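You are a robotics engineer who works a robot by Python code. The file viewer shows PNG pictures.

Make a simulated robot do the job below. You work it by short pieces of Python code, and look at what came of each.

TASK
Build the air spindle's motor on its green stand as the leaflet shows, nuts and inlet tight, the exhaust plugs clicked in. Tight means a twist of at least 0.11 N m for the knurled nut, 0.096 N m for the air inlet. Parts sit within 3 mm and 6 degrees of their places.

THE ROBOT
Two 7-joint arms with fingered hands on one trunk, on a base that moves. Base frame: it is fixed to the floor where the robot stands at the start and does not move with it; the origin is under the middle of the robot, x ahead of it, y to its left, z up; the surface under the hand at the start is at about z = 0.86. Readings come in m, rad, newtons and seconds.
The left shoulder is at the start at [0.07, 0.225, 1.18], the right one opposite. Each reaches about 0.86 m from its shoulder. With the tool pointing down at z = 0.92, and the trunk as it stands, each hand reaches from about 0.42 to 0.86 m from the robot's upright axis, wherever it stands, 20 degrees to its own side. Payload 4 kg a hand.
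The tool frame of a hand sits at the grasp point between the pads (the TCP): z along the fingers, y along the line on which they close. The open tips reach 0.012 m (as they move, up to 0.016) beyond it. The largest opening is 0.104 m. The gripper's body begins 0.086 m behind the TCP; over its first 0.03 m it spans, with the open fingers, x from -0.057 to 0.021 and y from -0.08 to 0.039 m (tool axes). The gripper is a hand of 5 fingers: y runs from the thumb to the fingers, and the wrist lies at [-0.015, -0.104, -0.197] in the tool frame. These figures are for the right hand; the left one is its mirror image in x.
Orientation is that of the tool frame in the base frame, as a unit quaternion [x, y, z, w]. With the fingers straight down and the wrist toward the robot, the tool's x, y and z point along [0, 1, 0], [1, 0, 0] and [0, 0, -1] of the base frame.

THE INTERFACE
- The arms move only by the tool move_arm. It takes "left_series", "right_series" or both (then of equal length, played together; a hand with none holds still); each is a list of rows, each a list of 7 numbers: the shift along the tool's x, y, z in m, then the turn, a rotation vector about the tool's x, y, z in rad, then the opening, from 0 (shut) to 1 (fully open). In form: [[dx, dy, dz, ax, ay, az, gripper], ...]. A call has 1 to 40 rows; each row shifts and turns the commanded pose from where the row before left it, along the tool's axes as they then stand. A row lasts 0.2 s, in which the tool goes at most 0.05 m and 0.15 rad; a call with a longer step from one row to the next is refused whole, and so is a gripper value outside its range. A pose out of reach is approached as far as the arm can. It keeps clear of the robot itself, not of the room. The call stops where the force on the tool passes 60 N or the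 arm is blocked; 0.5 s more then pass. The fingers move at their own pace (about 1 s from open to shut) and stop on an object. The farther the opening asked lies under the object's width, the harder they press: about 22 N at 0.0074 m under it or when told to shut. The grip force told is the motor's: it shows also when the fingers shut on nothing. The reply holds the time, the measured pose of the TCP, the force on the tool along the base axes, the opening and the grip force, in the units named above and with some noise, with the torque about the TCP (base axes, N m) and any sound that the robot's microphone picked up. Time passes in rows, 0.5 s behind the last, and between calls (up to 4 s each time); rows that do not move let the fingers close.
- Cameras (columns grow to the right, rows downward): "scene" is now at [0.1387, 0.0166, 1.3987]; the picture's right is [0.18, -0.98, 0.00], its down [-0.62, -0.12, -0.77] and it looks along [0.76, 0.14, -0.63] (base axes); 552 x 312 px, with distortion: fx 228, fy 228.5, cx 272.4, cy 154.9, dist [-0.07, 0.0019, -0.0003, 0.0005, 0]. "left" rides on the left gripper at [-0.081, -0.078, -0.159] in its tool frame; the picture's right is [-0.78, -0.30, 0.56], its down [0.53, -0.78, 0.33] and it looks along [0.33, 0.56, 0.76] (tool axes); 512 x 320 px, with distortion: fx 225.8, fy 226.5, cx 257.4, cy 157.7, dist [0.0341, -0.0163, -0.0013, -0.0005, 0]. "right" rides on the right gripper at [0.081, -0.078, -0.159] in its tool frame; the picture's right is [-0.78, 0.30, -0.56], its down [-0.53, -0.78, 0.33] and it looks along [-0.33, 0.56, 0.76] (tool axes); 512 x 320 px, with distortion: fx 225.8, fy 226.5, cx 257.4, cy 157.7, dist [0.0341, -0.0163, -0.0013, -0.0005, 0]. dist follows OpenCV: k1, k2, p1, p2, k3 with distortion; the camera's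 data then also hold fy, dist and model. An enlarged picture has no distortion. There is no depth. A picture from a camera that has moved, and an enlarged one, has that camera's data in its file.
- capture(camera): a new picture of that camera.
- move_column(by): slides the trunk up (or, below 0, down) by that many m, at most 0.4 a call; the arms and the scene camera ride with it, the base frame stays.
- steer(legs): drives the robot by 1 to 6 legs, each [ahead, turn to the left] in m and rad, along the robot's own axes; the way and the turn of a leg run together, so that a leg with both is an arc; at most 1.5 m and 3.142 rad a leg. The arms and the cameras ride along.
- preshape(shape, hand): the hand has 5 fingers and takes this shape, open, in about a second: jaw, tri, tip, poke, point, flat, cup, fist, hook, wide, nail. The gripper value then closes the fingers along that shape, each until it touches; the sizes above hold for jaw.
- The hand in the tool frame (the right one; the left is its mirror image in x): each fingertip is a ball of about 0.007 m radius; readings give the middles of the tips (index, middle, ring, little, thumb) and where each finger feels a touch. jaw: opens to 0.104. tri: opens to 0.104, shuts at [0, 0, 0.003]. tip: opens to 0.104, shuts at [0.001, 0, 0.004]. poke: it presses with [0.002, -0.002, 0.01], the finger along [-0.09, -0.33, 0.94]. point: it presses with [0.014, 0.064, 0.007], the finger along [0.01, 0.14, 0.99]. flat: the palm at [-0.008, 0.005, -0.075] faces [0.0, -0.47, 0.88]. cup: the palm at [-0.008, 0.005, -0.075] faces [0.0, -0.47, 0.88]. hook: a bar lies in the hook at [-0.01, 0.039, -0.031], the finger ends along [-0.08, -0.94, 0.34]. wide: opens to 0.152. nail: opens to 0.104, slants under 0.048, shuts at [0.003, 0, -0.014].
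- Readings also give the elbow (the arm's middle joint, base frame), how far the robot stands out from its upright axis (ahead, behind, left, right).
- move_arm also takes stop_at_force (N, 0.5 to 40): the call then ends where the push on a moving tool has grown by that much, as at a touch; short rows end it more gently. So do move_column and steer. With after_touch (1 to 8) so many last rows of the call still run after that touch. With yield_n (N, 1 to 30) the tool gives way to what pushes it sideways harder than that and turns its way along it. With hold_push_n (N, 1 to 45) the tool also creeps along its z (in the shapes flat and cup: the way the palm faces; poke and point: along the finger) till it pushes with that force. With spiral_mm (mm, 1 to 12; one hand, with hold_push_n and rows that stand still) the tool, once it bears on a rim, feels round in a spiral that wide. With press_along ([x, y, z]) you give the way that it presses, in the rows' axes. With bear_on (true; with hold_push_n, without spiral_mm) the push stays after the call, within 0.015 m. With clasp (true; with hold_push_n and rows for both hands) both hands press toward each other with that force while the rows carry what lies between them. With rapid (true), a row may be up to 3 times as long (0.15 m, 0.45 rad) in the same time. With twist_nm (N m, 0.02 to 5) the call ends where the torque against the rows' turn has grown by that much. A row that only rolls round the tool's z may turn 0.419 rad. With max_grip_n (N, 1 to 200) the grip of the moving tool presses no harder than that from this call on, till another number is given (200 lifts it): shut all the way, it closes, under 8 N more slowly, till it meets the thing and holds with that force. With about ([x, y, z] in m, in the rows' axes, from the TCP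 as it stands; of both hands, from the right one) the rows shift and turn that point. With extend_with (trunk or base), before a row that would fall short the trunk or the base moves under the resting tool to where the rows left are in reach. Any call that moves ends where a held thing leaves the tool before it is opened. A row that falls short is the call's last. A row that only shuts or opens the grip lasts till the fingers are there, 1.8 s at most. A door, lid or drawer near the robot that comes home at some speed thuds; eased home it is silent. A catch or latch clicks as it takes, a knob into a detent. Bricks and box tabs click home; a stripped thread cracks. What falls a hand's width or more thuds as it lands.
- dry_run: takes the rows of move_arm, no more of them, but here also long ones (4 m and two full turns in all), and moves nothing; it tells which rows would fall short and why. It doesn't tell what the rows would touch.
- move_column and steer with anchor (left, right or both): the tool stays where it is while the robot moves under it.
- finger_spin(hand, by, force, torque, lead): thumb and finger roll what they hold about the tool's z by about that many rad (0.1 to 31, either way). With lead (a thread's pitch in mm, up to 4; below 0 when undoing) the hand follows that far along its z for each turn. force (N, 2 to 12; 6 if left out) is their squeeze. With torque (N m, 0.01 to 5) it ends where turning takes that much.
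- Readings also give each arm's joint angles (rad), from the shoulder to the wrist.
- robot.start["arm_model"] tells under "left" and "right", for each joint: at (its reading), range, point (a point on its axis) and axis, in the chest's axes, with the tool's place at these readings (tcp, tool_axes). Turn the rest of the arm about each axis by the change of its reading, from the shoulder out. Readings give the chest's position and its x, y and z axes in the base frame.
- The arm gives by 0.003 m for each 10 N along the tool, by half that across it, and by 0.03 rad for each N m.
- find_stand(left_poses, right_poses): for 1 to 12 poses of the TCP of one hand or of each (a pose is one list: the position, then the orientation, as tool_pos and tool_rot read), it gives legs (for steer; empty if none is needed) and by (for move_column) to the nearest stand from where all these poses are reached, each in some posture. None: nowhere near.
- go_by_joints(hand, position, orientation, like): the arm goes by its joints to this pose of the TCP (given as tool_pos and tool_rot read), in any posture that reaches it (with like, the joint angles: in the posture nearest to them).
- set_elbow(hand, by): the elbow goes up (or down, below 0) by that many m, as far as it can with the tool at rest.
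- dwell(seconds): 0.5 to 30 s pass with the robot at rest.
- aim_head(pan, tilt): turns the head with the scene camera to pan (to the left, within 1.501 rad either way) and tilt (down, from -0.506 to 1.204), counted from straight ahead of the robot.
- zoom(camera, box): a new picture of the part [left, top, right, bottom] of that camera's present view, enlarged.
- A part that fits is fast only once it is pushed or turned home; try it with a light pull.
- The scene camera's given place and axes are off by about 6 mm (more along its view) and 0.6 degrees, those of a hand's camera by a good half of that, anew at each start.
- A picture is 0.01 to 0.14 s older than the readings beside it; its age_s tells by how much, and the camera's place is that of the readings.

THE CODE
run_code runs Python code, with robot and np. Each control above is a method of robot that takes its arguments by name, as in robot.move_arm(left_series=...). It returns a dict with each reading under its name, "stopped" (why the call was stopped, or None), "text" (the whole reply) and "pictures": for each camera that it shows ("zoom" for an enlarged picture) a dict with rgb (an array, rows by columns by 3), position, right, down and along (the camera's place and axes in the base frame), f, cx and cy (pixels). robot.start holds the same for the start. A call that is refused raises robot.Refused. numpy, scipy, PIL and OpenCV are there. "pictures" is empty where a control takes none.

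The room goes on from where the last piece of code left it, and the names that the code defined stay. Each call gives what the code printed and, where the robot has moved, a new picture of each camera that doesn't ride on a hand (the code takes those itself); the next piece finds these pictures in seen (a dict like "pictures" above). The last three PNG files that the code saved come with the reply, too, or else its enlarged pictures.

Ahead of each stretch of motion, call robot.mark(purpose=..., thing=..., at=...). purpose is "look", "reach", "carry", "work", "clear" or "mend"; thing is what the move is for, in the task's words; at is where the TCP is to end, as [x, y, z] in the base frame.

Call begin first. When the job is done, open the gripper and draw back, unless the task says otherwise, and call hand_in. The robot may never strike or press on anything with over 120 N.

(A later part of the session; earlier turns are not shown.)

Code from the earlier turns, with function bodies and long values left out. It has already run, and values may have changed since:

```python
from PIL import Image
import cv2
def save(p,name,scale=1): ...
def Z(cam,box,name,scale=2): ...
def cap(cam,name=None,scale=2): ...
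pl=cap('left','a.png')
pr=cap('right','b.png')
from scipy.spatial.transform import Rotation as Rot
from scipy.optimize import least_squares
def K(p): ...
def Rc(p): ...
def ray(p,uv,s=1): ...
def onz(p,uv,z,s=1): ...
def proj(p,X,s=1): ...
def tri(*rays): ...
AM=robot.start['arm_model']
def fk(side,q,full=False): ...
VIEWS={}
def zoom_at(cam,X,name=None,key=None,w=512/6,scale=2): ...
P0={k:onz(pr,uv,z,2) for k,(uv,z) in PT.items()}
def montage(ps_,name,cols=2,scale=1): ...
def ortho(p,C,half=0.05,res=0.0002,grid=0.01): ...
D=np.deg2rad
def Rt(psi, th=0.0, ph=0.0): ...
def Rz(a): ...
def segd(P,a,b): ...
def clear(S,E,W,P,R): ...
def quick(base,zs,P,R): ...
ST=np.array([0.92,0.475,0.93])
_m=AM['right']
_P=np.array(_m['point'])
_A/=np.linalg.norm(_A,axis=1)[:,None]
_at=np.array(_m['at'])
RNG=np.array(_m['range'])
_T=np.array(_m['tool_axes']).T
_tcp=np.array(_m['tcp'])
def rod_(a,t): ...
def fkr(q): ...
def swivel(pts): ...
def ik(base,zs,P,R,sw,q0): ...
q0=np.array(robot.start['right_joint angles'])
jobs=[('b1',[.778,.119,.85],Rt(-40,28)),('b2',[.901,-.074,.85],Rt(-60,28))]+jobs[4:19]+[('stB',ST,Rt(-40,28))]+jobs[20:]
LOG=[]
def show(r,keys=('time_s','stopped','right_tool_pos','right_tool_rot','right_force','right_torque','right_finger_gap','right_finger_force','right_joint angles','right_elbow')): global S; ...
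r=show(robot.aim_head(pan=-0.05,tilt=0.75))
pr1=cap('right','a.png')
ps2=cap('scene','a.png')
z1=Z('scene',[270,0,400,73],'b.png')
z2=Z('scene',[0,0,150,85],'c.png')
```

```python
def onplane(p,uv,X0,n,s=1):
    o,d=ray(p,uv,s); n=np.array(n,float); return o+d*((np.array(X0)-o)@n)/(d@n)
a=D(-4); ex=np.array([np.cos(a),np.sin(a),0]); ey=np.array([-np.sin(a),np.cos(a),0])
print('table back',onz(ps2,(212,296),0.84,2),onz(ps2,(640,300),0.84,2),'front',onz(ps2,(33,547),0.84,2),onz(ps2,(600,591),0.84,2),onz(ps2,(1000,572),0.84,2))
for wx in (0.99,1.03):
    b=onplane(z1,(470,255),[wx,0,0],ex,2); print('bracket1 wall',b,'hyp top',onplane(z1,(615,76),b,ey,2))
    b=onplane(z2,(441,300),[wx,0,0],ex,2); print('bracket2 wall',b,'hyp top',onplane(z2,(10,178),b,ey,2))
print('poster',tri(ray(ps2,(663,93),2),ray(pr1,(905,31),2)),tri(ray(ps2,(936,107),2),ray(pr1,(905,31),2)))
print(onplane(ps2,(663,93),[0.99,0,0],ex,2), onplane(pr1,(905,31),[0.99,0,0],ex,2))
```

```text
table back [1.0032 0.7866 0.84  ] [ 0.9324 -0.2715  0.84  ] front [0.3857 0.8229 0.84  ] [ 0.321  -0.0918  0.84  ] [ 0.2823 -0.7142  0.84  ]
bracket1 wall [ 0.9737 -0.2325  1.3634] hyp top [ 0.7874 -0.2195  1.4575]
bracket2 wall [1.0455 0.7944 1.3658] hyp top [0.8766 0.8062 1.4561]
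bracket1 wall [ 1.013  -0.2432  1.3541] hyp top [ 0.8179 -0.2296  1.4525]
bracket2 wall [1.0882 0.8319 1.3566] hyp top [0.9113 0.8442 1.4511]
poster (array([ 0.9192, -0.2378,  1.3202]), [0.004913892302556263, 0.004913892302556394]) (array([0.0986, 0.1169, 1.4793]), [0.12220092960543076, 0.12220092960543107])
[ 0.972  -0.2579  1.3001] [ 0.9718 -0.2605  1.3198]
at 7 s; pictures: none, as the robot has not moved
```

```python
from scipy.spatial.transform import Slerp
from scipy.interpolate import PchipInterpolator
G={'g':1.0}
def pose(r=None):
    r=r or S
    return np.array(r['right_tool_pos'],float),Rot.from_quat(r['right_tool_rot']).as_matrix()
def ypt(R):
    y=R[:,1]; psi=np.rad2deg(np.arctan2(y[1],y[0])); ph=np.rad2deg(np.arcsin(-y[2]))
    E=Rt(psi).T@R; return round(psi,2),round(np.rad2deg(np.arctan2(-E[2,0],E[0,0])),2),round(ph,2)
def plan(wps,v=0.04,w=0.13,start=None,g0=None,ease=True,nmin=1):
    # wps: list of (P,R,gap or None); smooth path through them
    P0_,R0=start if start is not None else pose()
    Ps=[P0_]; Rs=[R0]; gs=[G['g'] if g0 is None else g0]
    for P,R,g in wps:
        Ps.append(np.array(P,float)); Rs.append(Rs[-1] if R is None else R); gs.append(gs[-1] if g is None else min(1,max(0,g/0.104)))
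    Ps=np.array(Ps); Rr=Rot.from_matrix(np.array(Rs))
    d=[max(np.linalg.norm(Ps[i+1]-Ps[i])/v,(Rr[i].inv()*Rr[i+1]).magnitude()/w,1e-3) for i in range(len(wps))]
    T=np.r_[0,np.cumsum(d)]; f=PchipInterpolator(T,Ps); sl=Slerp(T,Rr)
    n=max(nmin,int(np.ceil(T[-1]+(1 if ease and T[-1]>2 else 0))))
    while True:
        st=np.ones(n)
        if ease and n>=4: st[0]=st[-1]=0.5
        ts=np.clip(np.r_[0,np.cumsum(st)]/st.sum()*T[-1],0,T[-1])
        PP=f(ts); RR=sl(ts); gg=np.interp(ts,T,gs); rows=[]
        for i in range(n):
            rows.append(list(RR[i].inv().apply(PP[i+1]-PP[i]))+list((RR[i].inv()*RR[i+1]).as_rotvec())+[float(gg[i+1])])
        a=np.array(rows)
        if np.linalg.norm(a[:,:3],axis=1).max()<0.0495 and np.linalg.norm(a[:,3:6],axis=1).max()<0.148: break
        n+=1
    return [[float(x) for x in r] for r in rows],PP,RR.as_matrix()
def armclear(r=None):
    r=r or S; P,R=pose(r); B=np.array(r['chest axes']).T; t=np.array(r['chest position'])
    pts=fkr(np.array(r['right_joint angles']))[2]; W=pts@B.T+t
    return round(float(np.rad2deg(swivel(pts))),1),round(float(clear(W[1],W[3],W[5],P,R)),3)
def run(rows,**kw):
    r=robot.move_arm(right_series=rows,**kw); G['g']=rows[-1][6]; show(r)
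    print('  ypt',ypt(pose()[1]),'swivel,clear',armclear()); return r
def go(wps,v=0.04,w=0.13,tail=0,nmin=1,**kw):
    rows,PP,RR=plan(wps,v,w,nmin=nmin)
    rows+= [[0,0,0,0,0,0,rows[-1][6]]]*tail
    return run(rows,**kw)
def simarm(PP,RR,q=None,base=None,sub=4,wts=np.ones(7)):
    # minimum-norm prediction of the joints along a path
    q=np.array(S['right_joint angles']) if q is None else np.array(q)
    if base is None: B=np.array(S['chest axes']).T; t=np.array(S['chest position'])
    else: B=Rz(D(base[2])); t=np.array([base[0],base[1],base[3]])
    out=[]
    for i in range(1,len(PP)):
        sl=Slerp([0,1],Rot.from_matrix(np.array([RR[i-1],RR[i]])))
        for k in range(1,sub+1):
            Pt=B.T@(PP[i-1]+(PP[i]-PP[i-1])*k/sub-t); Rq=B.T@sl(k/sub).as_matrix()
            for it in range(3):
                p,r,pts,ax=fkr(q); e=np.r_[Pt-p,Rot.from_matrix(Rq@r.T).as_rotvec()*0.3]
                J=np.vstack([np.cross(ax,p-pts).T,ax.T*0.3])*wts
                q=np.clip(q+wts*(J.T@np.linalg.solve(J@J.T+1e-4*np.eye(6),e)),RNG[:,0],RNG[:,1])
        p,r,pts,ax=fkr(q); W=pts@B.T+t
        out.append((q.copy(),np.rad2deg(swivel(pts)),clear(W[1],W[3],W[5],PP[i],RR[i]),np.linalg.norm(Pt-p),W[3]))
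    return out
def state(): return {'P':pose()[0],'R':pose()[1],'base':list(S['robot x, y, heading']),'t':S['time_s']}
SHOTS=[]
def shoot(tag,targets,cam='right'):
    out=[]
    for k,X in targets.items():
        p=robot.capture(camera=cam)['pictures'][cam]; u,v=proj(p,X); H,W=p['rgb'].shape[:2]
        if not(0<u<W and 0<v<H) or (np.array(X)-p['position'])@p['along']<0.05: print('not in view',k); continue
        q=zoom_at(cam,X,key=tag+'_'+k,w=W/6); q['st']=state(); out.append(q)
    return out
st0={'P':np.array(robot.start['right_tool_pos']),'R':Rot.from_quat(robot.start['right_tool_rot']).as_matrix()}
wp=[([0.69,-0.02,1.14],Rt(-45,12),0.045)]
rows,PP,RR=plan(wp)
print(robot.dry_run(right_series=rows)['text'])
o=simarm(PP,RR); print(o[-1])
r=go(wp)
p=cap('right','a.png')
```

```text
every row is in reach
right fingertips at the last pose, as now bent (base frame): [[0.733, -0.061, 1.139], [0.675, -0.03, 1.185], [0.661, -0.04, 1.19], [0.651, -0.049, 1.194], [0.649, 0.023, 1.139]]
(array([ 1.4906,  0.1068, -1.4974,  1.136 , -2.3443,  1.5719, -1.2701]), np.float64(-5.541147981994834), np.float64(0.13444454803345418), np.float64(4.309757547953302e-09), array([ 0.3988, -0.2401,  1.324 ]))
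time_s 9.2 | stopped None | right_tool_pos [0.6899, -0.0205, 1.1407] | right_tool_rot [0.919, 0.38, 0.096, -0.041] | right_force [-2.0, 0.5, 0.0] | right_torque [-0.02, -0.01, 0.0] | right_finger_gap 0.0407 | right_finger_force 0.0 | right_joint angles [1.501, 0.108, -1.51, 1.138, -2.33, 1.571, -1.262] | right_elbow [0.3985, -0.2383, 1.33] | 
  >> right joints allow a turn about the tool's z of: [0.698, -1.396]
  ypt (np.float64(-45.06), np.float64(11.98), np.float64(0.14)) swivel,clear (-4.7, 0.135)
at 9 s; pictures: scene, a.png
```

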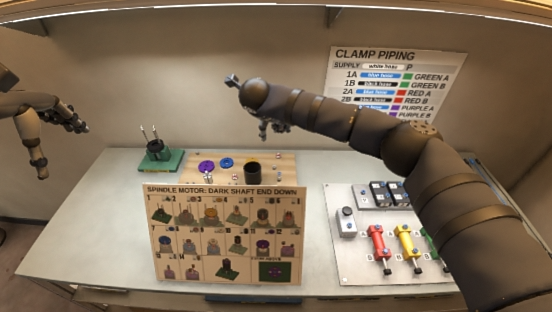

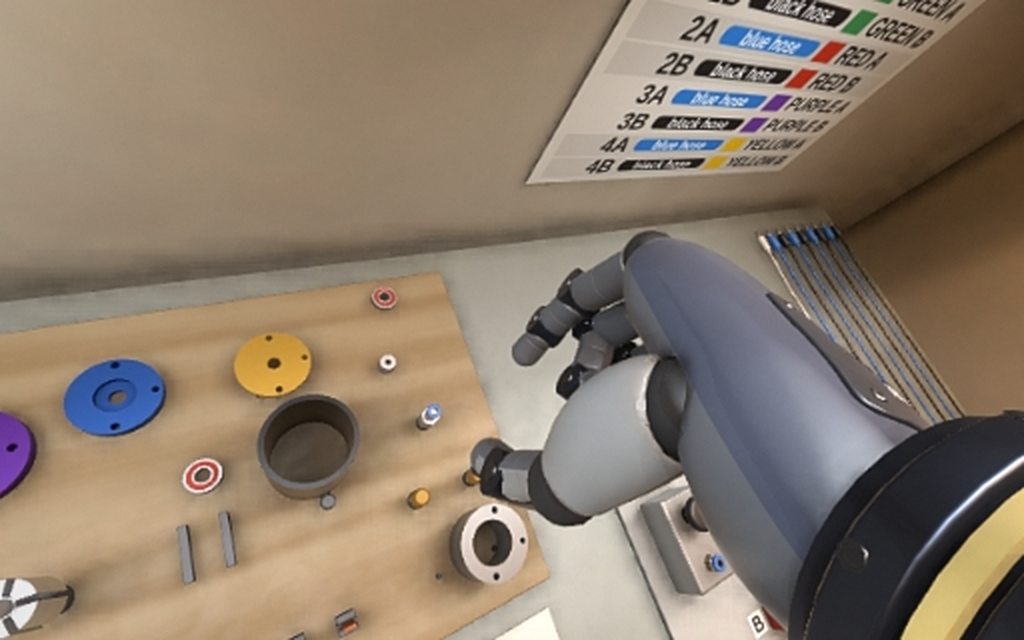

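```python
T1={k:P0[k] for k in ['b1','b2','gold','blue','cyl','n2','inlet','p1','sleeve']}
qs=shoot('1',T1)
for q in qs[:4]: print(q['position'],q['right'],q['down'],q['along'],q['f'],q['cx'],q['cy'])
montage(qs[:4],'a.png',2,1.3); montage(qs[4:8],'b.png',2,1.3)
for k in ['b1','b2']: print(VIEWS['0_'+k]['position'],VIEWS['0_'+k]['along'])
hz=zoom_at('right',pose()[0]+pose()[1]@np.array([0,0,-0.02]),'c.png',w=170)
print(S['right_fingertips'])
```

```text
[0.6671 0.0674 1.3123] [-0.4113 -0.827   0.3833] [-0.8707  0.2321 -0.4335] [ 0.2696 -0.512  -0.8155] 1373.0 1214.6 -258.5
[0.6671 0.0674 1.3123] [-0.4113 -0.827   0.3833] [-0.8707  0.2321 -0.4335] [ 0.2696 -0.512  -0.8155] 1360.3 668.5 259.3
[0.6671 0.0674 1.3123] [-0.4113 -0.827   0.3833] [-0.8707  0.2321 -0.4335] [ 0.2696 -0.512  -0.8155] 1366.6 1007.4 71.1
[0.6671 0.0674 1.3123] [-0.4113 -0.827   0.3833] [-0.8707  0.2321 -0.4335] [ 0.2696 -0.512  -0.8155] 1377.3 1475.1 -20.5
[0.4117 0.0281 1.3572] [ 0.5554 -0.3345 -0.7614]
[0.4117 0.0281 1.3572] [ 0.5554 -0.3345 -0.7614]
[[0.001, 0.0261, 0.0045], [-0.0094, -0.0035, -0.0478], [-0.0251, -0.0062, -0.056], [-0.0354, -0.0073, -0.0623], [-0.0002, -0.0278, 0.0028]]
at 9 s; pictures: a.png, b.png, c.png
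```

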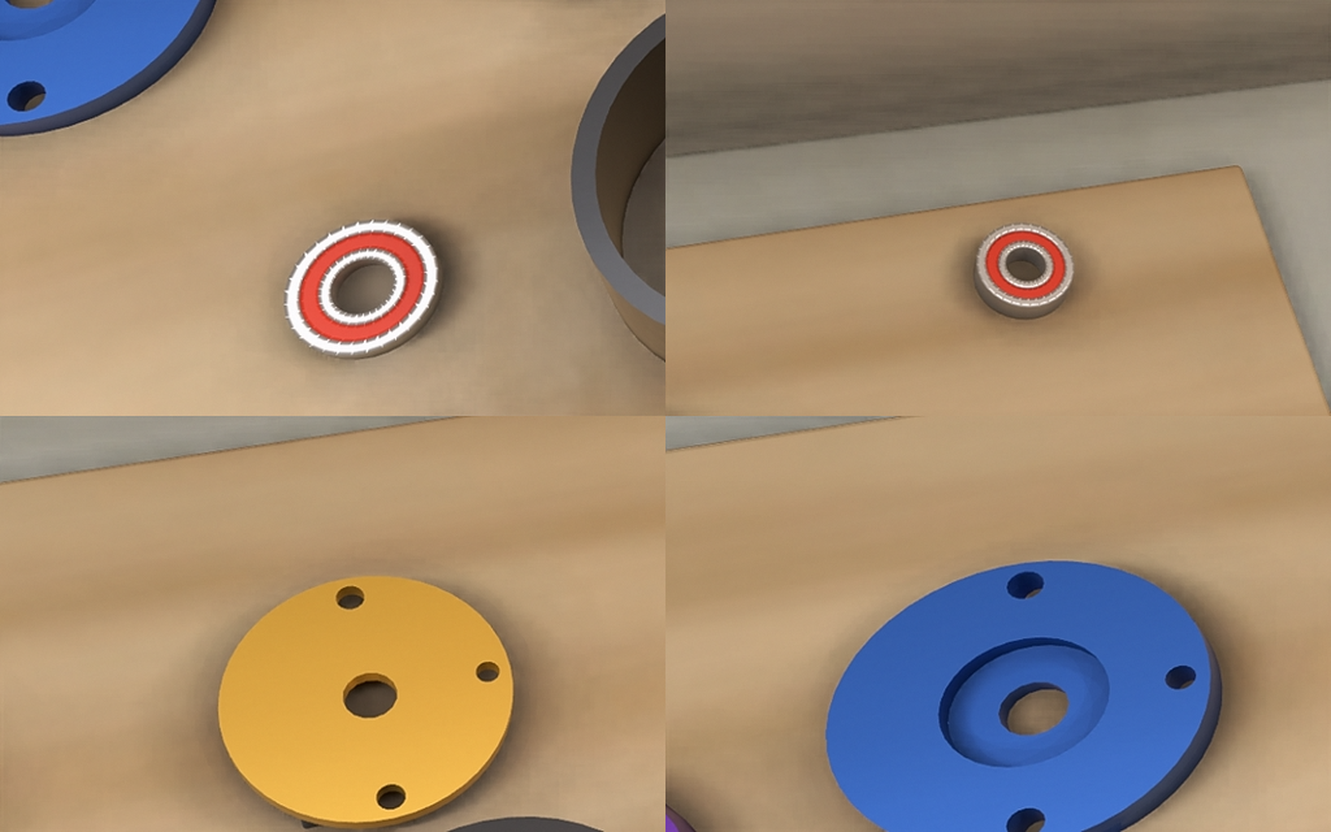

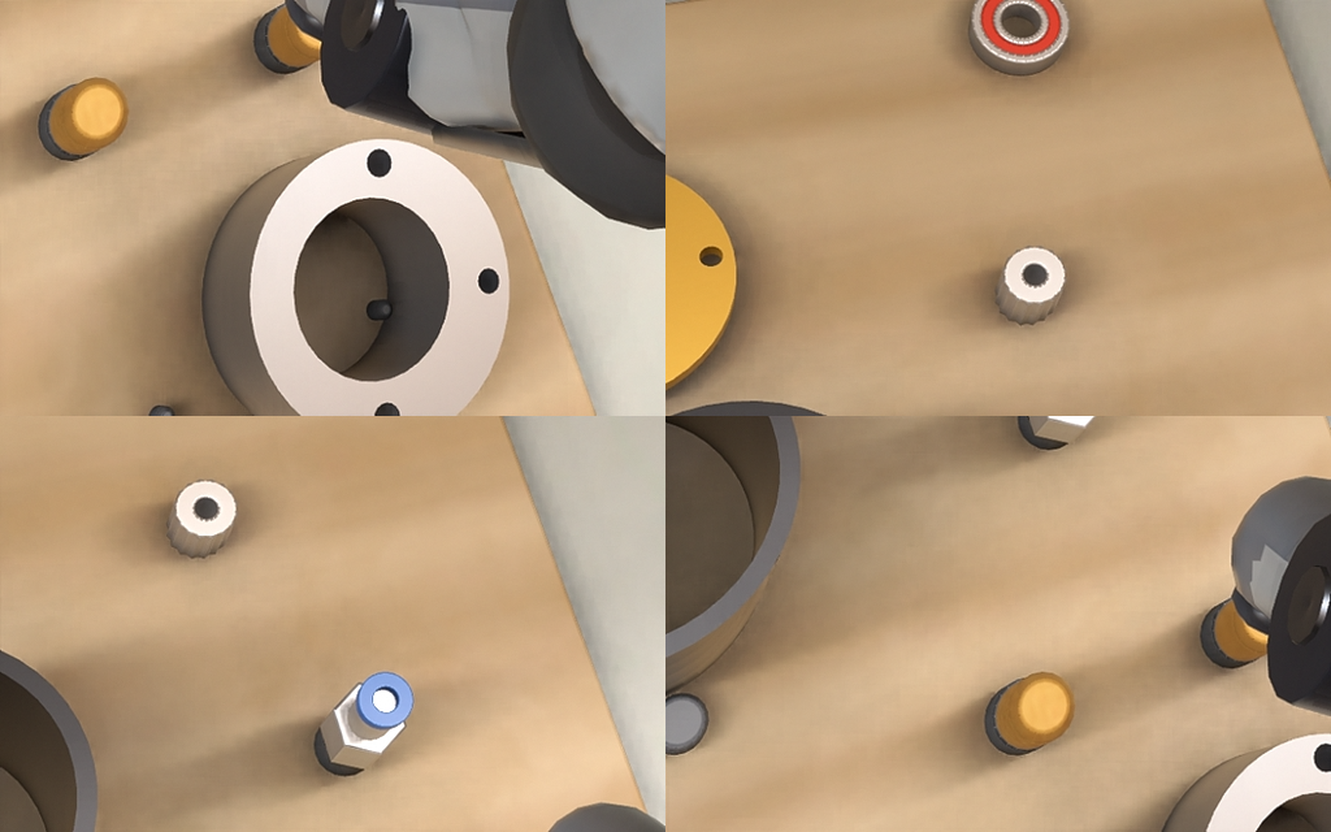

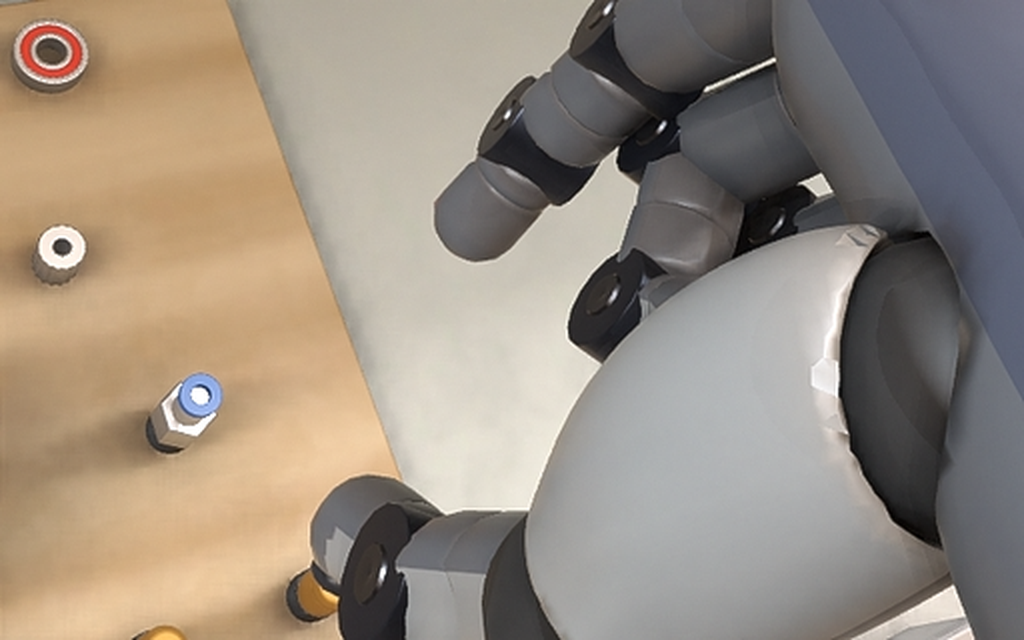

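```python
from scipy.ndimage import map_coordinates, gaussian_filter, gaussian_filter1d
CAL=np.zeros(6)
def cc(p,cal=None):
    cal=CAL if cal is None else cal
    if p.get('corr'): return p
    R=Rc(p); q=dict(p); R2=R@Rot.from_rotvec(cal[3:]).as_matrix()
    q['position']=np.array(p['position'])+R@cal[:3]; q['right'],q['down'],q['along']=R2.T; q['corr']=True
    return q
def chan(p,ch):
    im=np.asarray(p['rgb']).astype(float)
    R,Gc,B=im[...,0],im[...,1],im[...,2]
    if ch=='y': return (R+Gc+B)/3
    if ch=='r': return R-Gc
    if ch=='b': return B-R
    if ch=='p': return (R+B)/2-Gc
    if ch=='o': return R-B
    if ch=='R': return R
    if ch=='B': return B
def basis(n):
    n=np.array(n,float); n/=np.linalg.norm(n); a=np.array([1.,0,0]); a=a-n*(a@n)
    if np.linalg.norm(a)<0.2: a=np.array([0,1.,0]); a=a-n*(a@n)
    a/=np.linalg.norm(a); return a,np.cross(n,a),n
def edges(p,C,r,ch='y',pol=0,w=0.001,arc=(0,360),n=(0,0,1),N=72,thr=2.0):
    # pol=+1: value rises outward
    q=cc(p); im=gaussian_filter(chan(p,ch),0.6); e1,e2,_=basis(n)
    an=D(np.linspace(arc[0],arc[1],N,endpoint=False)); out=[]
    dirs=np.cos(an)[:,None]*e1+np.sin(an)[:,None]*e2
    A=proj(q,np.array(C)+dirs*max(r-w,0.15*r)); B=proj(q,np.array(C)+dirs*(r+w)); H,W=im.shape
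    for a,b in zip(A,B):
        if min(a.min(),b.min())<1 or max(a[0],b[0])>W-2 or max(a[1],b[1])>H-2: continue
        L=np.linalg.norm(b-a); m=max(int(L*4),12); t=np.linspace(0,1,m); pts=a+t[:,None]*(b-a)
        v=map_coordinates(im,[pts[:,1],pts[:,0]],order=3,prefilter=False); g=np.gradient(v)*(m-1)/L
        g=np.abs(g) if pol==0 else g*pol
        i=int(np.argmax(g))
        if i<1 or i>m-2 or g[i]<thr: continue
        den=g[i-1]-2*g[i]+g[i+1]; di=0.5*(g[i-1]-g[i+1])/den if den<0 else 0
        out.append(a+(i+di)/(m-1)*(b-a))
    return np.array(out).reshape(-1,2)
def rays(q,uv):
    d=np.c_[(uv[:,0]-q['cx'])/q['f'],(uv[:,1]-q['cy'])/q.get('fy',q['f']),np.ones(len(uv))]@Rc(q).T
    return np.array(q['position']),d
def cres(q,uv,C,r,n=(0,0,1)):
    o,d=rays(q,uv); n=np.array(n,float); t=((np.array(C)-o)@n)/(d@n); X=o+d*t[:,None]-C
    rr=np.linalg.norm(X,axis=1); Xc=np.array(C)+X/rr[:,None]*r
    tg=np.cross(n,X/rr[:,None]); nn=np.cross(tg,d); nn/=np.linalg.norm(nn,axis=1)[:,None]
    return np.einsum('ij,ij->i',X+C-Xc,nn)*q['f']/t
def fitc(p,C,r,ch='y',pol=0,ws=(0.0015,0.0008,0.0005),arc=(0,360),fixr=False,freez=False,n=(0,0,1),N=72,thr=2.0):
    C=np.array(C,float); q=cc(p); e1,e2,nn=basis(n)
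    for w in ws:
        uv=edges(p,C,r,ch,pol,w,arc,n,N,thr)
        if len(uv)<8: return None
        def un(x): return C+e1*x[0]+e2*x[1]+(nn*x[2] if freez else 0), (r if (fixr or freez) else r+x[2])
        s=least_squares(lambda x:np.r_[cres(q,uv,*un(x),nn),x[2]*1e-3],np.zeros(3),loss='cauchy',f_scale=0.5,x_scale=1e-3)
        C,r=un(s.x)
    res=cres(q,uv,C,r,nn); ok=np.abs(res)<0.8
    return {'C':C,'r':r,'uv':uv[ok],'rms':float(np.sqrt(np.mean(res[ok]**2))) if ok.any() else 9,'n':int(ok.sum()),'p':p,'nn':nn}
def drawc(p,fits=(),circ=(),pts=(),scale=2,n=(0,0,1)):
    im=np.array(Image.fromarray(np.asarray(p['rgb']).astype(np.uint8)).resize((p['rgb'].shape[1]*scale,p['rgb'].shape[0]*scale),Image.LANCZOS)); q=cc(p)
    an=np.linspace(0,2*np.pi,48)
    for f in fits:
        if f is None: continue
        for u in f['uv']: cv2.circle(im,tuple(int(round(x)) for x in (u+.5)*scale-.5),1,(0,255,0),-1)
    for c in circ:
        e1,e2,_=basis(c[2] if len(c)>2 else n)
        for u in proj(q,np.array(c[0])+c[1]*(np.cos(an)[:,None]*e1+np.sin(an)[:,None]*e2),scale):
            if np.abs(u).max()<1e4: cv2.circle(im,tuple(int(round(x)) for x in u),1,(0,255,255),-1)
    for X in pts: cv2.drawMarker(im,tuple(int(round(x)) for x in proj(q,X,scale)),(255,0,255),cv2.MARKER_CROSS,12,1)
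    return im
def mpx(i,uv,s=1.3,cols=2): return ((uv[0]+.5)/s-.5-512*(i%cols),(uv[1]+.5)/s-.5-320*(i//cols))
man={ # feature: radius, channel, polarity, [(view, tile, pixel)]
'b1':(0.011,'r',-1,[('0_b1',0,(335,211)),('1_b1',0,(363,288))]),
'b2':(0.011,'r',-1,[('0_b2',2,(337,623)),('1_b2',1,(1025,264))]),
'gold_a':(0.003,'y',1,[('0_gold',1,(1043,166)),('1_gold',2,(350,598))]),
'gold_p':(0.0026,'y',1,[('0_gold',1,(1068,258)),('1_gold',2,(487,672))]),
'blue_a':(0.003,'B',1,[('0_blue',0,(387,174)),('1_blue',3,(1025,585))]),
'blue_p':(0.0026,'B',1,[('0_blue',0,(402,266)),('1_blue',3,(1180,677))]),
'cyl_a':(0.003,'y',1,[('0_cyl',3,(1070,579)),('1_cyl',0,(379,162))]),
'cyl_p':(0.0026,'y',1,[('0_cyl',3,(1063,700)),('1_cyl',0,(488,281))]),
'cyl_bore':(0.019,'y',1,[('0_cyl',3,(1001,623)),('1_cyl',0,(371,289))]),
'n2':(0.003,'y',1,[('0_inlet',3,(1009,493)),('1_n2',1,(1035,274))]),
'inlet':(0.0055,'b',-1,[('0_inlet',3,(1010,627)),('1_inlet',2,(385,699))]),
}
FE={}; OBS=[]
for k,(r_,ch,pol,L) in man.items():
    X,e=tri(*[ray(VIEWS[v],mpx(i,uv)) for v,i,uv in L]); FE[k]={'C':X,'r':r_,'ch':ch,'pol':pol}; s=''
    for v,i,uv in L:
        f=fitc(VIEWS[v],onz(VIEWS[v],mpx(i,uv),X[2]),r_,ch,pol)
        OBS.append((k,v,f['uv'])); s+=' r %.2f n %d rms %.2f;'%(f['r']*1e3,f['n'],f['rms'])
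    print(k,X,round(e[0]*2000,2),s)
```

```text
b1 [0.7522 0.1124 0.887 ] 1.72  r 10.09 n 72 rms 0.09; r 10.08 n 72 rms 0.09;
b2 [ 0.8652 -0.0663  0.8896] 3.64  r 10.06 n 72 rms 0.08; r 9.99 n 72 rms 0.11;
gold_a [0.8463 0.0448 0.895 ] 2.48  r 2.76 n 59 rms 0.10; r 2.79 n 72 rms 0.07;
gold_p [0.8215 0.0223 0.8935] 2.88  r 2.41 n 72 rms 0.09; r 2.43 n 72 rms 0.05;
blue_a [0.8544 0.1484 0.8917] 1.8  r 2.78 n 72 rms 0.07; r 2.80 n 72 rms 0.08;
blue_p [0.8281 0.1281 0.8905] 1.94  r 2.39 n 72 rms 0.07; r 2.42 n 72 rms 0.05;
cyl_a [ 0.6351 -0.0795  0.9182] 2.67  r 2.82 n 72 rms 0.05; r 2.83 n 72 rms 0.06;
cyl_p [ 0.6029 -0.0926  0.918 ] 2.96  r 2.43 n 72 rms 0.06; r 2.46 n 72 rms 0.05;
cyl_bore [ 0.6132 -0.0678  0.9175] 3.11  r 17.54 n 72 rms 0.13; r 17.50 n 72 rms 0.17;
n2 [ 0.7947 -0.0446  0.8969] 3.21  r 2.75 n 72 rms 0.09; r 2.97 n 72 rms 0.23;
inlet [ 0.7318 -0.0608  0.9209] 3.04  r 6.42 n 59 rms 0.20; r 6.42 n 57 rms 0.21;
at 9 s; pictures: none, as the robot has not moved
```

```python
ZG={'b1':'b','b2':'b','gold_a':'gold','gold_p':'gold','gold_b':'gold','gold_c':'gold','blue_a':'blue','blue_b':'blue','blue_p':'blue','cyl_a':'cyl','cyl_b':'cyl','cyl_p':'cyl','cyl_bore':'cyl','cyl_out':'cyl'}
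EXTRA=[]
def BA(sp=0.00015,sr=0.00025,verbose=True,fixcal=False):
    global CAL
    ks=[k for k in FE if any(o[0]==k for o in OBS)]; zs=sorted({ZG.get(k,k) for k in ks}); tags=sorted({o[1].split('_')[0] for o in OBS})
    x0=np.r_[CAL,np.ravel([[*FE[k]['C'][:2],FE[k]['r']] for k in ks]),[np.mean([FE[k]['C'][2] for k in ks if ZG.get(k,k)==z]) for z in zs],np.zeros(6*len(tags))]
    nk=len(ks); iz=6+3*nk; it=iz+len(zs); cal0=CAL.copy()
    def feat(x,k):
        i=6+3*ks.index(k); return np.array([x[i],x[i+1],x[iz+zs.index(ZG.get(k,k))]]),x[i+2]
    def f(x,per=False):
        out=[]
        for k,v,uv in OBS:
            j=it+6*tags.index(v.split('_')[0]); uv=uv[::max(1,len(uv)//16)]
            out.append(cres(cc(VIEWS[v],x[:6]+x[j:j+6]),uv,*feat(x,k))/0.35)
        if per: return out
        out.append((x[:6]-cal0)/1e-6 if fixcal else x[:6]/np.r_[[0.004]*3,[0.008]*3]); out.append(x[it:]/np.tile(np.r_[[sp]*3,[sr]*3],len(tags)))
        for g in EXTRA: out.append(g(x[:6]))
        return np.concatenate(out)
    s=least_squares(f,x0,x_scale=1e-3,max_nfev=25); x=s.x; CAL=x[:6].copy()
    sd=np.sqrt(np.diag(np.linalg.pinv(s.jac.T@s.jac)))
    for k in ks: FE[k]['C'],FE[k]['r']=feat(x,k)
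    if verbose:
        print('CAL mm',CAL[:3]*1e3,'deg',np.rad2deg(CAL[3:]),'sd',sd[:3]*1e3,np.rad2deg(sd[3:6]),'cost',round(s.cost,1))
        per=f(x,True)
        for k in ks:
            i=6+3*ks.index(k); print('%-9s'%k,FE[k]['C'],'r %.2f'%(FE[k]['r']*1e3),'sd %.2f %.2f %.2f'%(sd[i]*1e3,sd[i+1]*1e3,sd[iz+zs.index(ZG.get(k,k))]*1e3),[round(float(np.sqrt(np.mean(r**2))*0.35),2) for r,o in zip(per,OBS) if o[0]==k])
        for n,t in enumerate(tags): print('  view',t,(x[it+6*n:it+6*n+6]*1e3).round(2))
BA()
for p,(P,R) in [(VIEWS['0_b1'],(st0['P'],st0['R'])),(VIEWS['1_b1'],pose())]:
    q=cc(p); print(R.T@(p['position']-P),R.T@(q['position']-P),(R.T@Rc(p)).T.round(4).tolist(),(R.T@Rc(q)).T.round(4).tolist())
```

```text
CAL mm [ 0.2976 -1.8697  0.5032] deg [-0.0561 -0.7038  0.2684] sd [2.1141 2.0023 3.6771] [0.1425 0.0951 0.2856] cost 36.6
b1        [0.7582 0.1191 0.8777] r 10.33 sd 2.56 1.59 4.30 [0.16, 0.1]
b2        [ 0.8737 -0.0635  0.8777] r 10.24 sd 2.00 1.25 4.30 [0.11, 0.1]
gold_a    [0.8556 0.0499 0.8827] r 2.87 sd 2.40 1.52 4.28 [0.15, 0.1]
gold_p    [0.8291 0.027  0.8827] r 2.48 sd 2.23 1.38 4.28 [0.11, 0.06]
blue_a    [0.8642 0.1568 0.8797] r 2.88 sd 2.90 1.87 4.27 [0.11, 0.1]
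blue_p    [0.8363 0.1356 0.8797] r 2.48 sd 2.73 1.74 4.27 [0.12, 0.08]
cyl_a     [ 0.6378 -0.0766  0.9098] r 2.87 sd 1.51 0.97 4.28 [0.06, 0.07]
cyl_p     [ 0.6053 -0.0897  0.9098] r 2.48 sd 1.44 1.03 4.28 [0.08, 0.07]
cyl_bore  [ 0.6159 -0.0648  0.9098] r 17.74 sd 1.55 1.06 4.28 [0.08, 0.1]
n2        [ 0.8011 -0.0412  0.8858] r 2.96 sd 1.91 1.10 4.29 [0.35, 0.27]
inlet     [ 0.7361 -0.0575  0.9131] r 6.51 sd 1.71 0.95 4.26 [0.18, 0.23]
  view 0 [-0.   -0.   -0.   -0.05  0.04  0.1 ]
  view 1 [ 0.   -0.    0.    0.05 -0.06 -0.09]
[ 0.0804 -0.0779 -0.1562] [ 0.081  -0.0761 -0.1566] [[-0.7767, 0.2955, -0.5563], [-0.5344, -0.7765, 0.3337], [-0.3334, 0.5565, 0.761]] [[-0.7832, 0.2986, -0.5453], [-0.5305, -0.7785, 0.3355], [-0.3243, 0.5521, 0.7681]]
[ 0.0805 -0.0787 -0.1581] [ 0.0811 -0.0769 -0.1585] [[-0.7765, 0.2939, -0.5574], [-0.5329, -0.7783, 0.332], [-0.3362, 0.5548, 0.761]] [[-0.7831, 0.297, -0.5464], [-0.5289, -0.7803, 0.3338], [-0.3272, 0.5504, 0.7681]]
at 9 s; pictures: none, as the robot has not moved
```

```python
def fkw(r):
    B=np.array(r['chest axes']).T; t=np.array(r['chest position']); p,R,_,_=fkr(np.array(r['right_joint angles'])); return B@p+t,B@R
for r,p in [(robot.start,pr),(LOG[2],pr1),(LOG[3],VIEWS['1_b1'])]:
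    P,R=pose(r); Pk,Rk=fkw(r)
    print(P,Pk-P,np.rad2deg(Rot.from_matrix(Rk@R.T).as_rotvec()),R.T@(p['position']-P),Rk.T@(p['position']-Pk),np.rad2deg(Rot.from_matrix(R.T@Rc(p)).as_rotvec()))
r=robot.capture(camera='right'); print(r.keys()); print(r['text'])
print(repr(S['right_tool_rot']),repr(S['right_tool_pos']),type(S['right_tool_pos']))
print(pr['position'],pr1['position'],pr['along'],pr1['along'])
```

```text
[ 0.4894 -0.0525  1.201 ] [0.001  0.     0.0001] [ 0.1772 -0.034  -0.0202] [ 0.0803 -0.0779 -0.1562] [ 0.0807 -0.0789 -0.1559] [-38.5554  38.5821 143.6406]
[ 0.4882 -0.0524  1.1998] [0.0009 0.001  0.0006] [ 0.1502 -0.0113  0.0619] [ 0.0804 -0.0765 -0.157 ] [ 0.0798 -0.0773 -0.1562] [-38.5651  38.5601 143.641 ]
[ 0.6899 -0.0205  1.1407] [-0.0005 -0.0002  0.001 ] [-0.0779 -0.1082 -0.1613] [ 0.0805 -0.0787 -0.1581] [ 0.0807 -0.0783 -0.1572] [-38.7388  38.4442 143.7442]
dict_keys(['stopped', 'text', 'taken', 'pictures'])
taken
[0.919, 0.38, 0.096, -0.041] [0.6899, -0.0205, 1.1407] <class 'list'>
[0.4117 0.028  1.3572] [0.4119 0.0282 1.3568] [ 0.5554 -0.3344 -0.7614] [ 0.5552 -0.3346 -0.7615]
at 9 s; pictures: none, as the robot has not moved
```

```python
def simbase(q,P,R,b0,b1,n=12):
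    for k in range(1,n+1):
        b=np.array(b0)+(np.array(b1)-np.array(b0))*k/n
        o=simarm(np.array([P,P]),np.array([R,R]),q,b,sub=1); q=o[-1][0]
    return o[-1]
def simelbow(q,P,R,base,sw):
    s0=np.rad2deg(swivel(fkr(q)[2]))
    for s in np.linspace(s0,sw,6)[1:]: q,e,s_,c=ik(base[:3],base[3],P,R,s,q)
    return q,e,s_,c
def pr_(o): print('   q',o[0].round(2),'sw %.0f clr %.3f err %.4f'%o[1:4],'elbow',o[4].round(2))
P,R=pose(); q=np.array(S['right_joint angles'])
print('leaflet',tri(ray(cc(pr),(514,457),2),ray(cc(p),(549,609),2)) if False else '')
p1=cap('right'); print('leaflet TR',tri(ray(cc(pr),(514,457),2),ray(cc(p1),(549,608),2)))
print('tray corner',tri(ray(cc(pr),(519,237),2),ray(cc(p1),(441,273),2)),'poster corner',tri(ray(cc(pr),(615,224),2),ray(cc(p1),(526,183),2)))
for hd in (55,80):
    b=(0,0,hd,1.349); o=simbase(q,P,R,(0,0,0,1.349),b); print(hd); pr_(o)
    for sw in (None,30):
        q1=o[0] if sw is None else simelbow(o[0],P,R,b,sw)[0]
        rows,PP,RR=plan([([0.85,-0.06,0.97],Rt(-60,20),None),([0.874,-0.064,0.876],Rt(-60,20),None)],start=(P,R))
        oo=simarm(PP,RR,q1,b); print('  sw',sw,'min clr',round(min(x[2] for x in oo),3)); pr_(oo[-1])
```

```text
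leaflet 
leaflet TR (array([ 0.5518, -0.1198,  0.9804]), [0.05618852722975801, 0.05618852722975795])
tray corner (array([ 0.8936, -0.1387,  0.8661]), [0.0006105429211968713, 0.0006105429211969868]) poster corner (array([ 0.9289, -0.2306,  0.97  ]), [0.0011385792792412551, 0.001138579279241458])
55
   q [ 1.39  1.71 -1.47  2.06 -2.23  1.67 -0.97] sw 4 clr 0.135 err 0.0000 elbow [ 0.48 -0.28  1.36]
  sw None min clr 0.074
   q [ 0.96  1.1  -1.74  0.8  -2.2   0.83 -0.75] sw 35 clr 0.074 err 0.0000 elbow [ 0.54 -0.13  1.25]
  sw 30 min clr 0.004
   q [ 0.4   0.95 -0.44  0.8  -2.8   1.03 -1.09] sw -16 clr 0.004 err 0.0000 elbow [ 0.49 -0.14  1.17]
80
   q [ 1.37  2.45 -1.6   2.14 -2.21  1.42 -1.08] sw 12 clr 0.135 err 0.0000 elbow [ 0.41 -0.24  1.4 ]
  sw None min clr 0.02
   q [ 2.49  2.17 -2.57  0.88 -2.65  0.9  -1.09] sw -3 clr 0.020 err 0.0149 elbow [ 0.49 -0.11  1.2 ]
  sw 30 min clr 0.104
   q [ 0.93  1.42 -2.57  0.88 -1.64  0.32 -0.46] sw 94 clr 0.104 err 0.0001 elbow [0.56 0.01 1.3 ]
at 9 s; pictures: none, as the robot has not moved
```

```python
zz=cc(pr)
print('edge R',[onz(zz,uv,0.86,2) for uv in [(0,563),(130,618),(185,640)]])
print('edge L',[onz(pl,uv,0.86,2) for uv in [(497,638),(760,565),(1020,492)]])
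r=show(robot.steer(legs=[[0.0,float(D(55))]],anchor='right'))
print(r['robot x, y, heading'],r['chest position'],r['stands out'],armclear(),ypt(pose()[1]))
qs=shoot('2',{k:FE[k]['C'] for k in ['b1','b2','gold_p','cyl_bore']})
print(qs[0]['position'],qs[0]['along'])
for k,v in [('b1','2_b1'),('b2','2_b2'),('gold_p','2_gold_p'),('cyl_bore','2_cyl_bore')]:
    f=fitc(VIEWS[v],FE[k]['C'],FE[k]['r'],FE[k]['ch'],FE[k]['pol'],ws=(0.002,0.0015,0.0008,0.0005)); print(k,(f['C']-FE[k]['C'])*1e3,f['r'],f['n'])
```

```text
edge R [array([0.3477, 0.114 , 0.86  ]), array([0.3405, 0.0223, 0.86  ]), array([ 0.3375, -0.0203,  0.86  ])]
edge L [array([0.3686, 0.6129, 0.86  ]), array([0.3501, 0.3471, 0.86  ]), array([0.3385, 0.1772, 0.86  ])]
time_s 17.6 | stopped None | right_tool_pos [0.6906, -0.0247, 1.1416] | right_tool_rot [0.919, 0.379, 0.098, -0.042] | right_force [-0.2, -0.1, -0.4] | right_torque [0.02, 0.02, 0.03] | right_finger_gap 0.0429 | right_finger_force 0.2 | right_joint angles [1.339, 1.709, -1.424, 2.065, -2.232, 1.656, -0.967] | right_elbow [0.4755, -0.2831, 1.362] | 
[0.0008, 0.0002, 0.953] [0.0004, -0.0002, 1.3502] [0.511, 0.27, 0.61, 0.628] (4.1, 0.136) (np.float64(-45.16), np.float64(12.24), np.float64(0.17))
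[0.6668 0.0612 1.3126] [ 0.2727 -0.5083 -0.8169]
b1 [ 0.6756 -1.2571  0.    ] 0.010358506183383746 72
b2 [ 0.9504 -1.4739  0.    ] 0.010284853123806854 72
gold_p [ 0.9161 -1.326   0.    ] 0.0024962341009881475 72
cyl_bore [ 0.6129 -1.4261  0.    ] 0.0177416057723206 72
at 18 s; pictures: scene, 100_zoom.png, 103_zoom.png, 106_zoom.png
```

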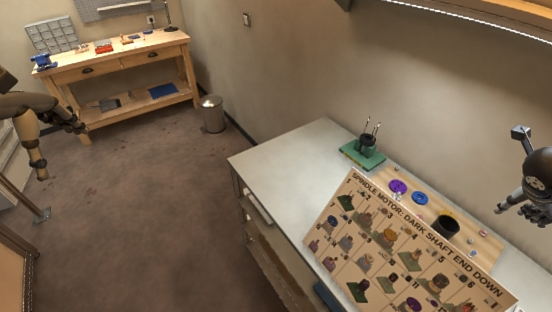

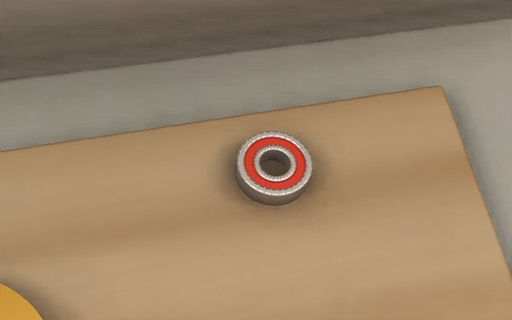

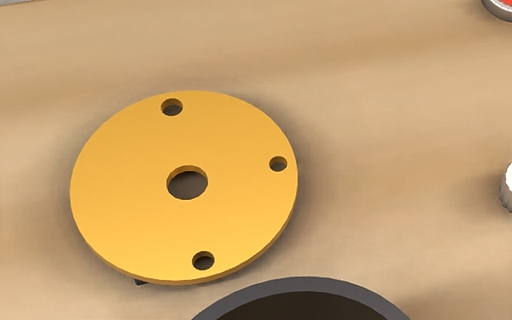

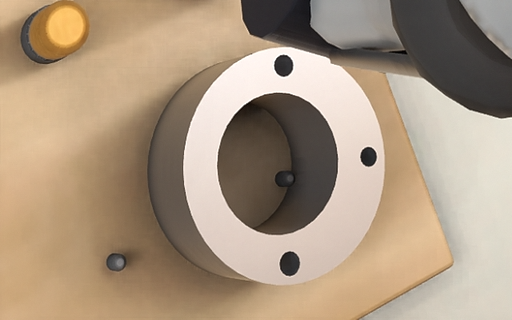

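```python
def check(wps,v=0.04,w=0.13,dry=True):
    rows,PP,RR=plan(wps,v,w); oo=simarm(PP,RR)
    print('rows',len(rows),'min clr %.3f'%min(x[2] for x in oo),'max err %.4f'%max(x[3] for x in oo),'max elbow z %.2f'%max(x[4][2] for x in oo)); pr_(oo[-1])
    if dry: print('   dry:',robot.dry_run(right_series=rows)['text'].split('\n')[0])
    return oo
def refit(k,v,ws=(0.003,0.0015,0.0008,0.0005),add=True,arc=(0,360)):
    w0=[min(w,FE[k]['r']*0.75) for w in ws]
    f=fitc(VIEWS[v],FE[k]['C'],FE[k]['r'],FE[k]['ch'],FE[k]['pol'],ws=w0,arc=arc)
    ok=f is not None and f['n']>30 and abs(f['r']/FE[k]['r']-1)<0.07 and f['rms']<0.4
    print(k,v,'ok' if ok else 'BAD',None if f is None else ((f['C']-FE[k]['C'])*1e3,round(f['r']*1e3,2),f['n'],round(f['rms'],2)))
    if ok and add: OBS.append((k,v,f['uv']))
    return f
for k,v in [('b1','2_b1'),('b2','2_b2'),('gold_p','2_gold_p'),('gold_a','2_gold_p'),('cyl_bore','2_cyl_bore'),('cyl_a','2_cyl_bore'),('cyl_p','2_cyl_bore')]: refit(k,v)
RB=Rt(-65,20)
wp=[([0.845,-0.06,0.985],RB,0.042)]
check(wp+[([0.874,-0.064,0.876],RB,None)])
r=go(wp)
p=cap('right','a.png')
qs=shoot('3',{k:FE[k]['C'] for k in ['b2','gold_p','gold_a','n2','blue_p','inlet']})
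montage(qs[:4],'b.png',2,1.3)
```

```text
b1 2_b1 ok (array([ 0.6756, -1.2571,  0.    ]), np.float64(10.36), 72, 0.06)
b2 2_b2 ok (array([ 0.9504, -1.4739,  0.    ]), np.float64(10.28), 72, 0.08)
gold_p 2_gold_p ok (array([ 0.9161, -1.326 ,  0.    ]), np.float64(2.5), 72, 0.06)
gold_a 2_gold_p ok (array([ 0.9508, -1.2737,  0.    ]), np.float64(2.9), 72, 0.06)
cyl_bore 2_cyl_bore ok (array([ 0.6129, -1.4261,  0.    ]), np.float64(17.74), 72, 0.09)
cyl_a 2_cyl_bore ok (array([ 0.6146, -1.4331,  0.    ]), np.float64(2.88), 72, 0.06)
cyl_p 2_cyl_bore ok (array([ 0.6291, -1.4406,  0.    ]), np.float64(2.5), 72, 0.05)
rows 10 min clr 0.068 max err 0.0000 max elbow z 1.36
   q [ 0.93  1.05 -1.66  0.74 -2.2   0.9  -0.74] sw 31 clr 0.068 err 0.0000 elbow [ 0.53 -0.12  1.24]
   dry: every row is in reach
time_s 19.5 | stopped None | right_tool_pos [0.843, -0.057, 0.9837] | right_tool_rot [0.962, 0.212, 0.166, -0.037] | right_force [-0.7, -0.8, 0.2] | right_torque [-0.01, -0.02, -0.02] | right_finger_gap 0.0413 | right_finger_force 0.0 | right_joint angles [1.093, 1.347, -1.576, 1.257, -2.302, 1.211, -0.709] | right_elbow [0.5293, -0.1879, 1.3072] | 
  >> right joints allow a turn about the tool's z of: [1.222, -0.873]
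  ypt (np.float64(-65.14), np.float64(19.59), np.float64(0.05)) swivel,clear (19.5, 0.125)
not in view blue_p
at 20 s; pictures: scene, a.png, b.png
```

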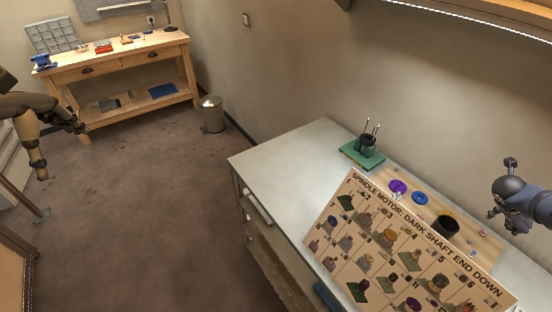

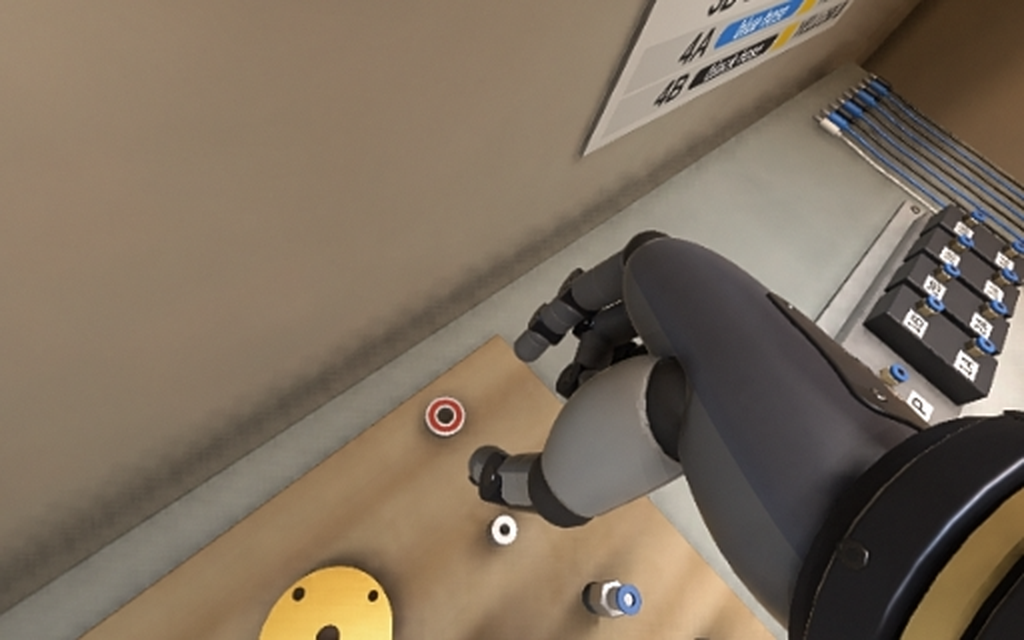

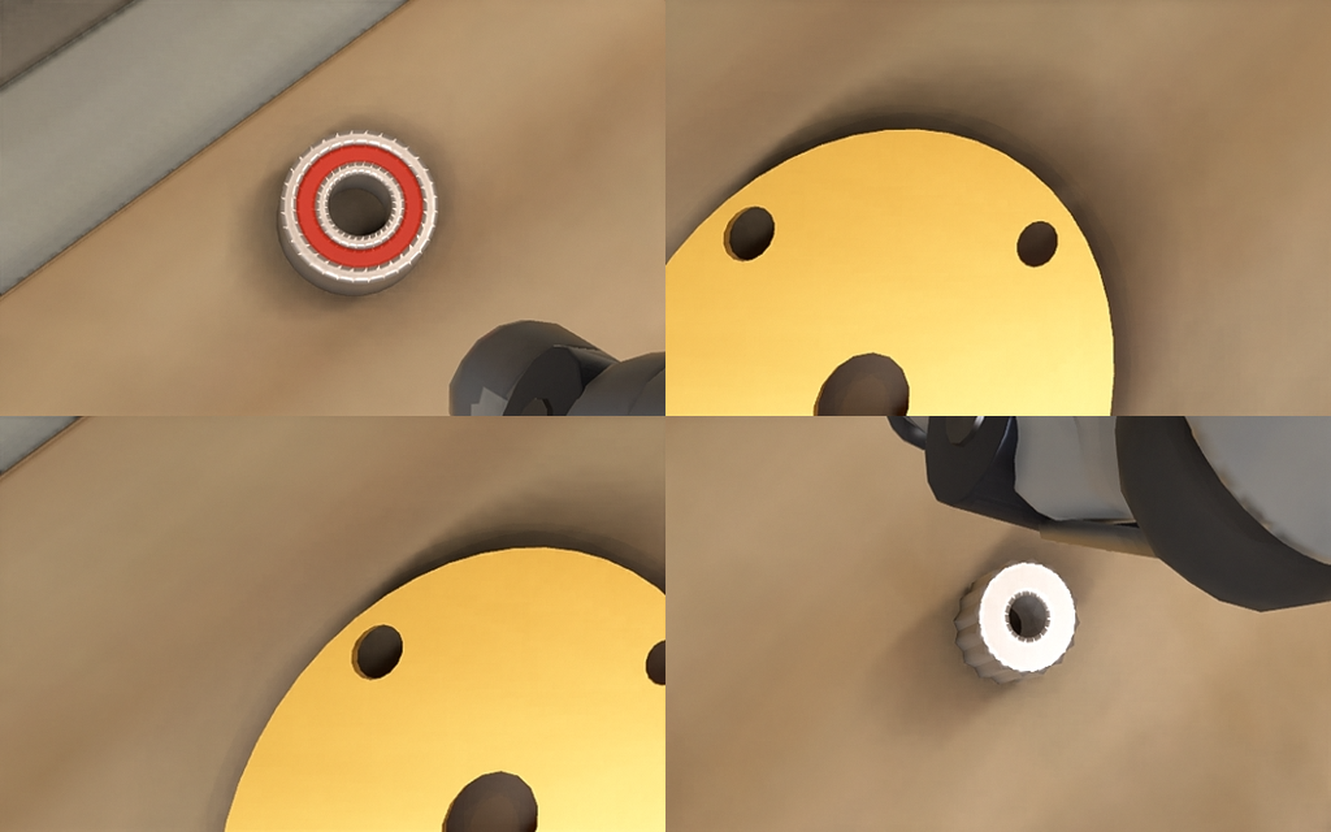

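```python
for k,v in [('b2','3_b2'),('gold_p','3_gold_p'),('gold_a','3_gold_p'),('n2','3_n2'),('inlet','3_inlet')]: refit(k,v)
BA(0.0007,0.0015)
CT=[]  # camera in tool frame samples
def camtool(p,P,R): return np.r_[R.T@(np.array(p['position'])-P),Rot.from_matrix(R.T@Rc(p)).as_rotvec()]
CT=[camtool(pr,st0['P'],st0['R']),camtool(pr1,*pose(LOG[2])),camtool(VIEWS['1_b1'],*pose(LOG[3])),camtool(VIEWS['2_b1'],*pose(LOG[4])),camtool(VIEWS['3_b2'],*pose(LOG[5]))]
print(np.array(CT))
def toolfromcam(p):
    m=np.mean(CT,0); R=Rc(p)@Rot.from_rotvec(m[3:]).as_matrix().T; return np.array(p['position'])-R@m[:3],R
def tipsview(name,w=110):
    P,R=pose(); q=zoom_at('right',P+R@np.array([0,0,0.0]),w=w); P,R=toolfromcam(q); qq=cc(q)
    ft=np.array(S['right_fingertips']); circ=[]
    for t in ft[[0,4]]:
        X=P+R@t; circ.append((X,0.007,X-qq['position']))
    save({'rgb':drawc(q,circ=circ,pts=[P])},name); return q
q=tipsview('a.png',140); print(S['right_fingertips'])
hs=zoom_at('scene',pose()[0]+[0,0,0.03],'b.png',w=92)
```

```text
b2 3_b2 ok (array([ 1.192 , -2.3334,  0.    ]), np.float64(10.28), 72, 0.09)
gold_p 3_gold_p ok (array([ 0.8108, -2.6319,  0.    ]), np.float64(2.5), 72, 0.08)
gold_a 3_gold_p ok (array([ 0.6168, -2.5689,  0.    ]), np.float64(2.9), 72, 0.12)
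n2 3_n2 BAD (array([ 1.3858, -2.5335,  0.    ]), np.float64(3.3), 55, 0.37)
inlet 3_inlet ok (array([ 1.2707, -2.7818,  0.    ]), np.float64(6.46), 72, 0.16)
CAL mm [-0.8725  0.2588 -0.2171] deg [ 0.016  -0.5807  0.2775] sd [1.8781 2.1738 3.6259] [0.1485 0.1177 0.2686] cost 53.5
b1        [0.7578 0.1191 0.8752] r 10.37 sd 2.54 1.83 4.06 [0.16, 0.09, 0.08]
b2        [ 0.8741 -0.0644  0.8752] r 10.34 sd 1.95 1.75 4.06 [0.15, 0.09, 0.11, 0.14]
gold_a    [0.8557 0.0497 0.8803] r 2.91 sd 2.31 1.92 4.06 [0.19, 0.09, 0.1, 0.14]
gold_p    [0.8292 0.0267 0.8803] r 2.51 sd 2.19 1.78 4.06 [0.14, 0.08, 0.07, 0.11]
blue_a    [0.8642 0.157  0.8774] r 2.90 sd 2.77 2.19 4.06 [0.1, 0.1]
blue_p    [0.8362 0.1357 0.8774] r 2.49 sd 2.65 2.06 4.06 [0.12, 0.07]
cyl_a     [ 0.6369 -0.0775  0.9074] r 2.89 sd 1.74 1.29 4.04 [0.07, 0.07, 0.08]
cyl_p     [ 0.6043 -0.0907  0.9074] r 2.50 sd 1.71 1.30 4.04 [0.1, 0.06, 0.07]
cyl_bore  [ 0.6149 -0.0656  0.9074] r 17.82 sd 1.79 1.32 4.04 [0.08, 0.11, 0.09]
n2        [ 0.801  -0.0419  0.8834] r 2.98 sd 1.93 1.56 4.06 [0.35, 0.27]
inlet     [ 0.7357 -0.0582  0.9108] r 6.52 sd 1.82 1.39 4.02 [0.18, 0.26, 0.16]
  view 0 [-0.08 -0.07 -0.24 -0.64 -0.51 -0.65]
  view 1 [ 0.8  -0.11  0.49  1.88 -0.66 -0.47]
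  view 2 [-0.45  0.15  0.09  0.07 -0.02 -0.98]
  view 3 [-0.3   0.04 -0.34 -1.29  0.83  2.28]
[[ 0.0803 -0.0779 -0.1562 -0.6729  0.6734  2.507 ]
 [ 0.0804 -0.0765 -0.157  -0.6731  0.673   2.507 ]
 [ 0.0805 -0.0787 -0.1581 -0.6761  0.671   2.5088]
 [ 0.0789 -0.0782 -0.1576 -0.6731  0.6717  2.5089]
 [ 0.0792 -0.0768 -0.159  -0.6675  0.671   2.5034]]
[[0.0002, 0.0277, 0.0041], [-0.0094, -0.0033, -0.0475], [-0.0242, -0.0064, -0.0558], [-0.0354, -0.0073, -0.0623], [-0.0002, -0.0291, 0.0026]]
at 20 s; pictures: a.png, b.png
```

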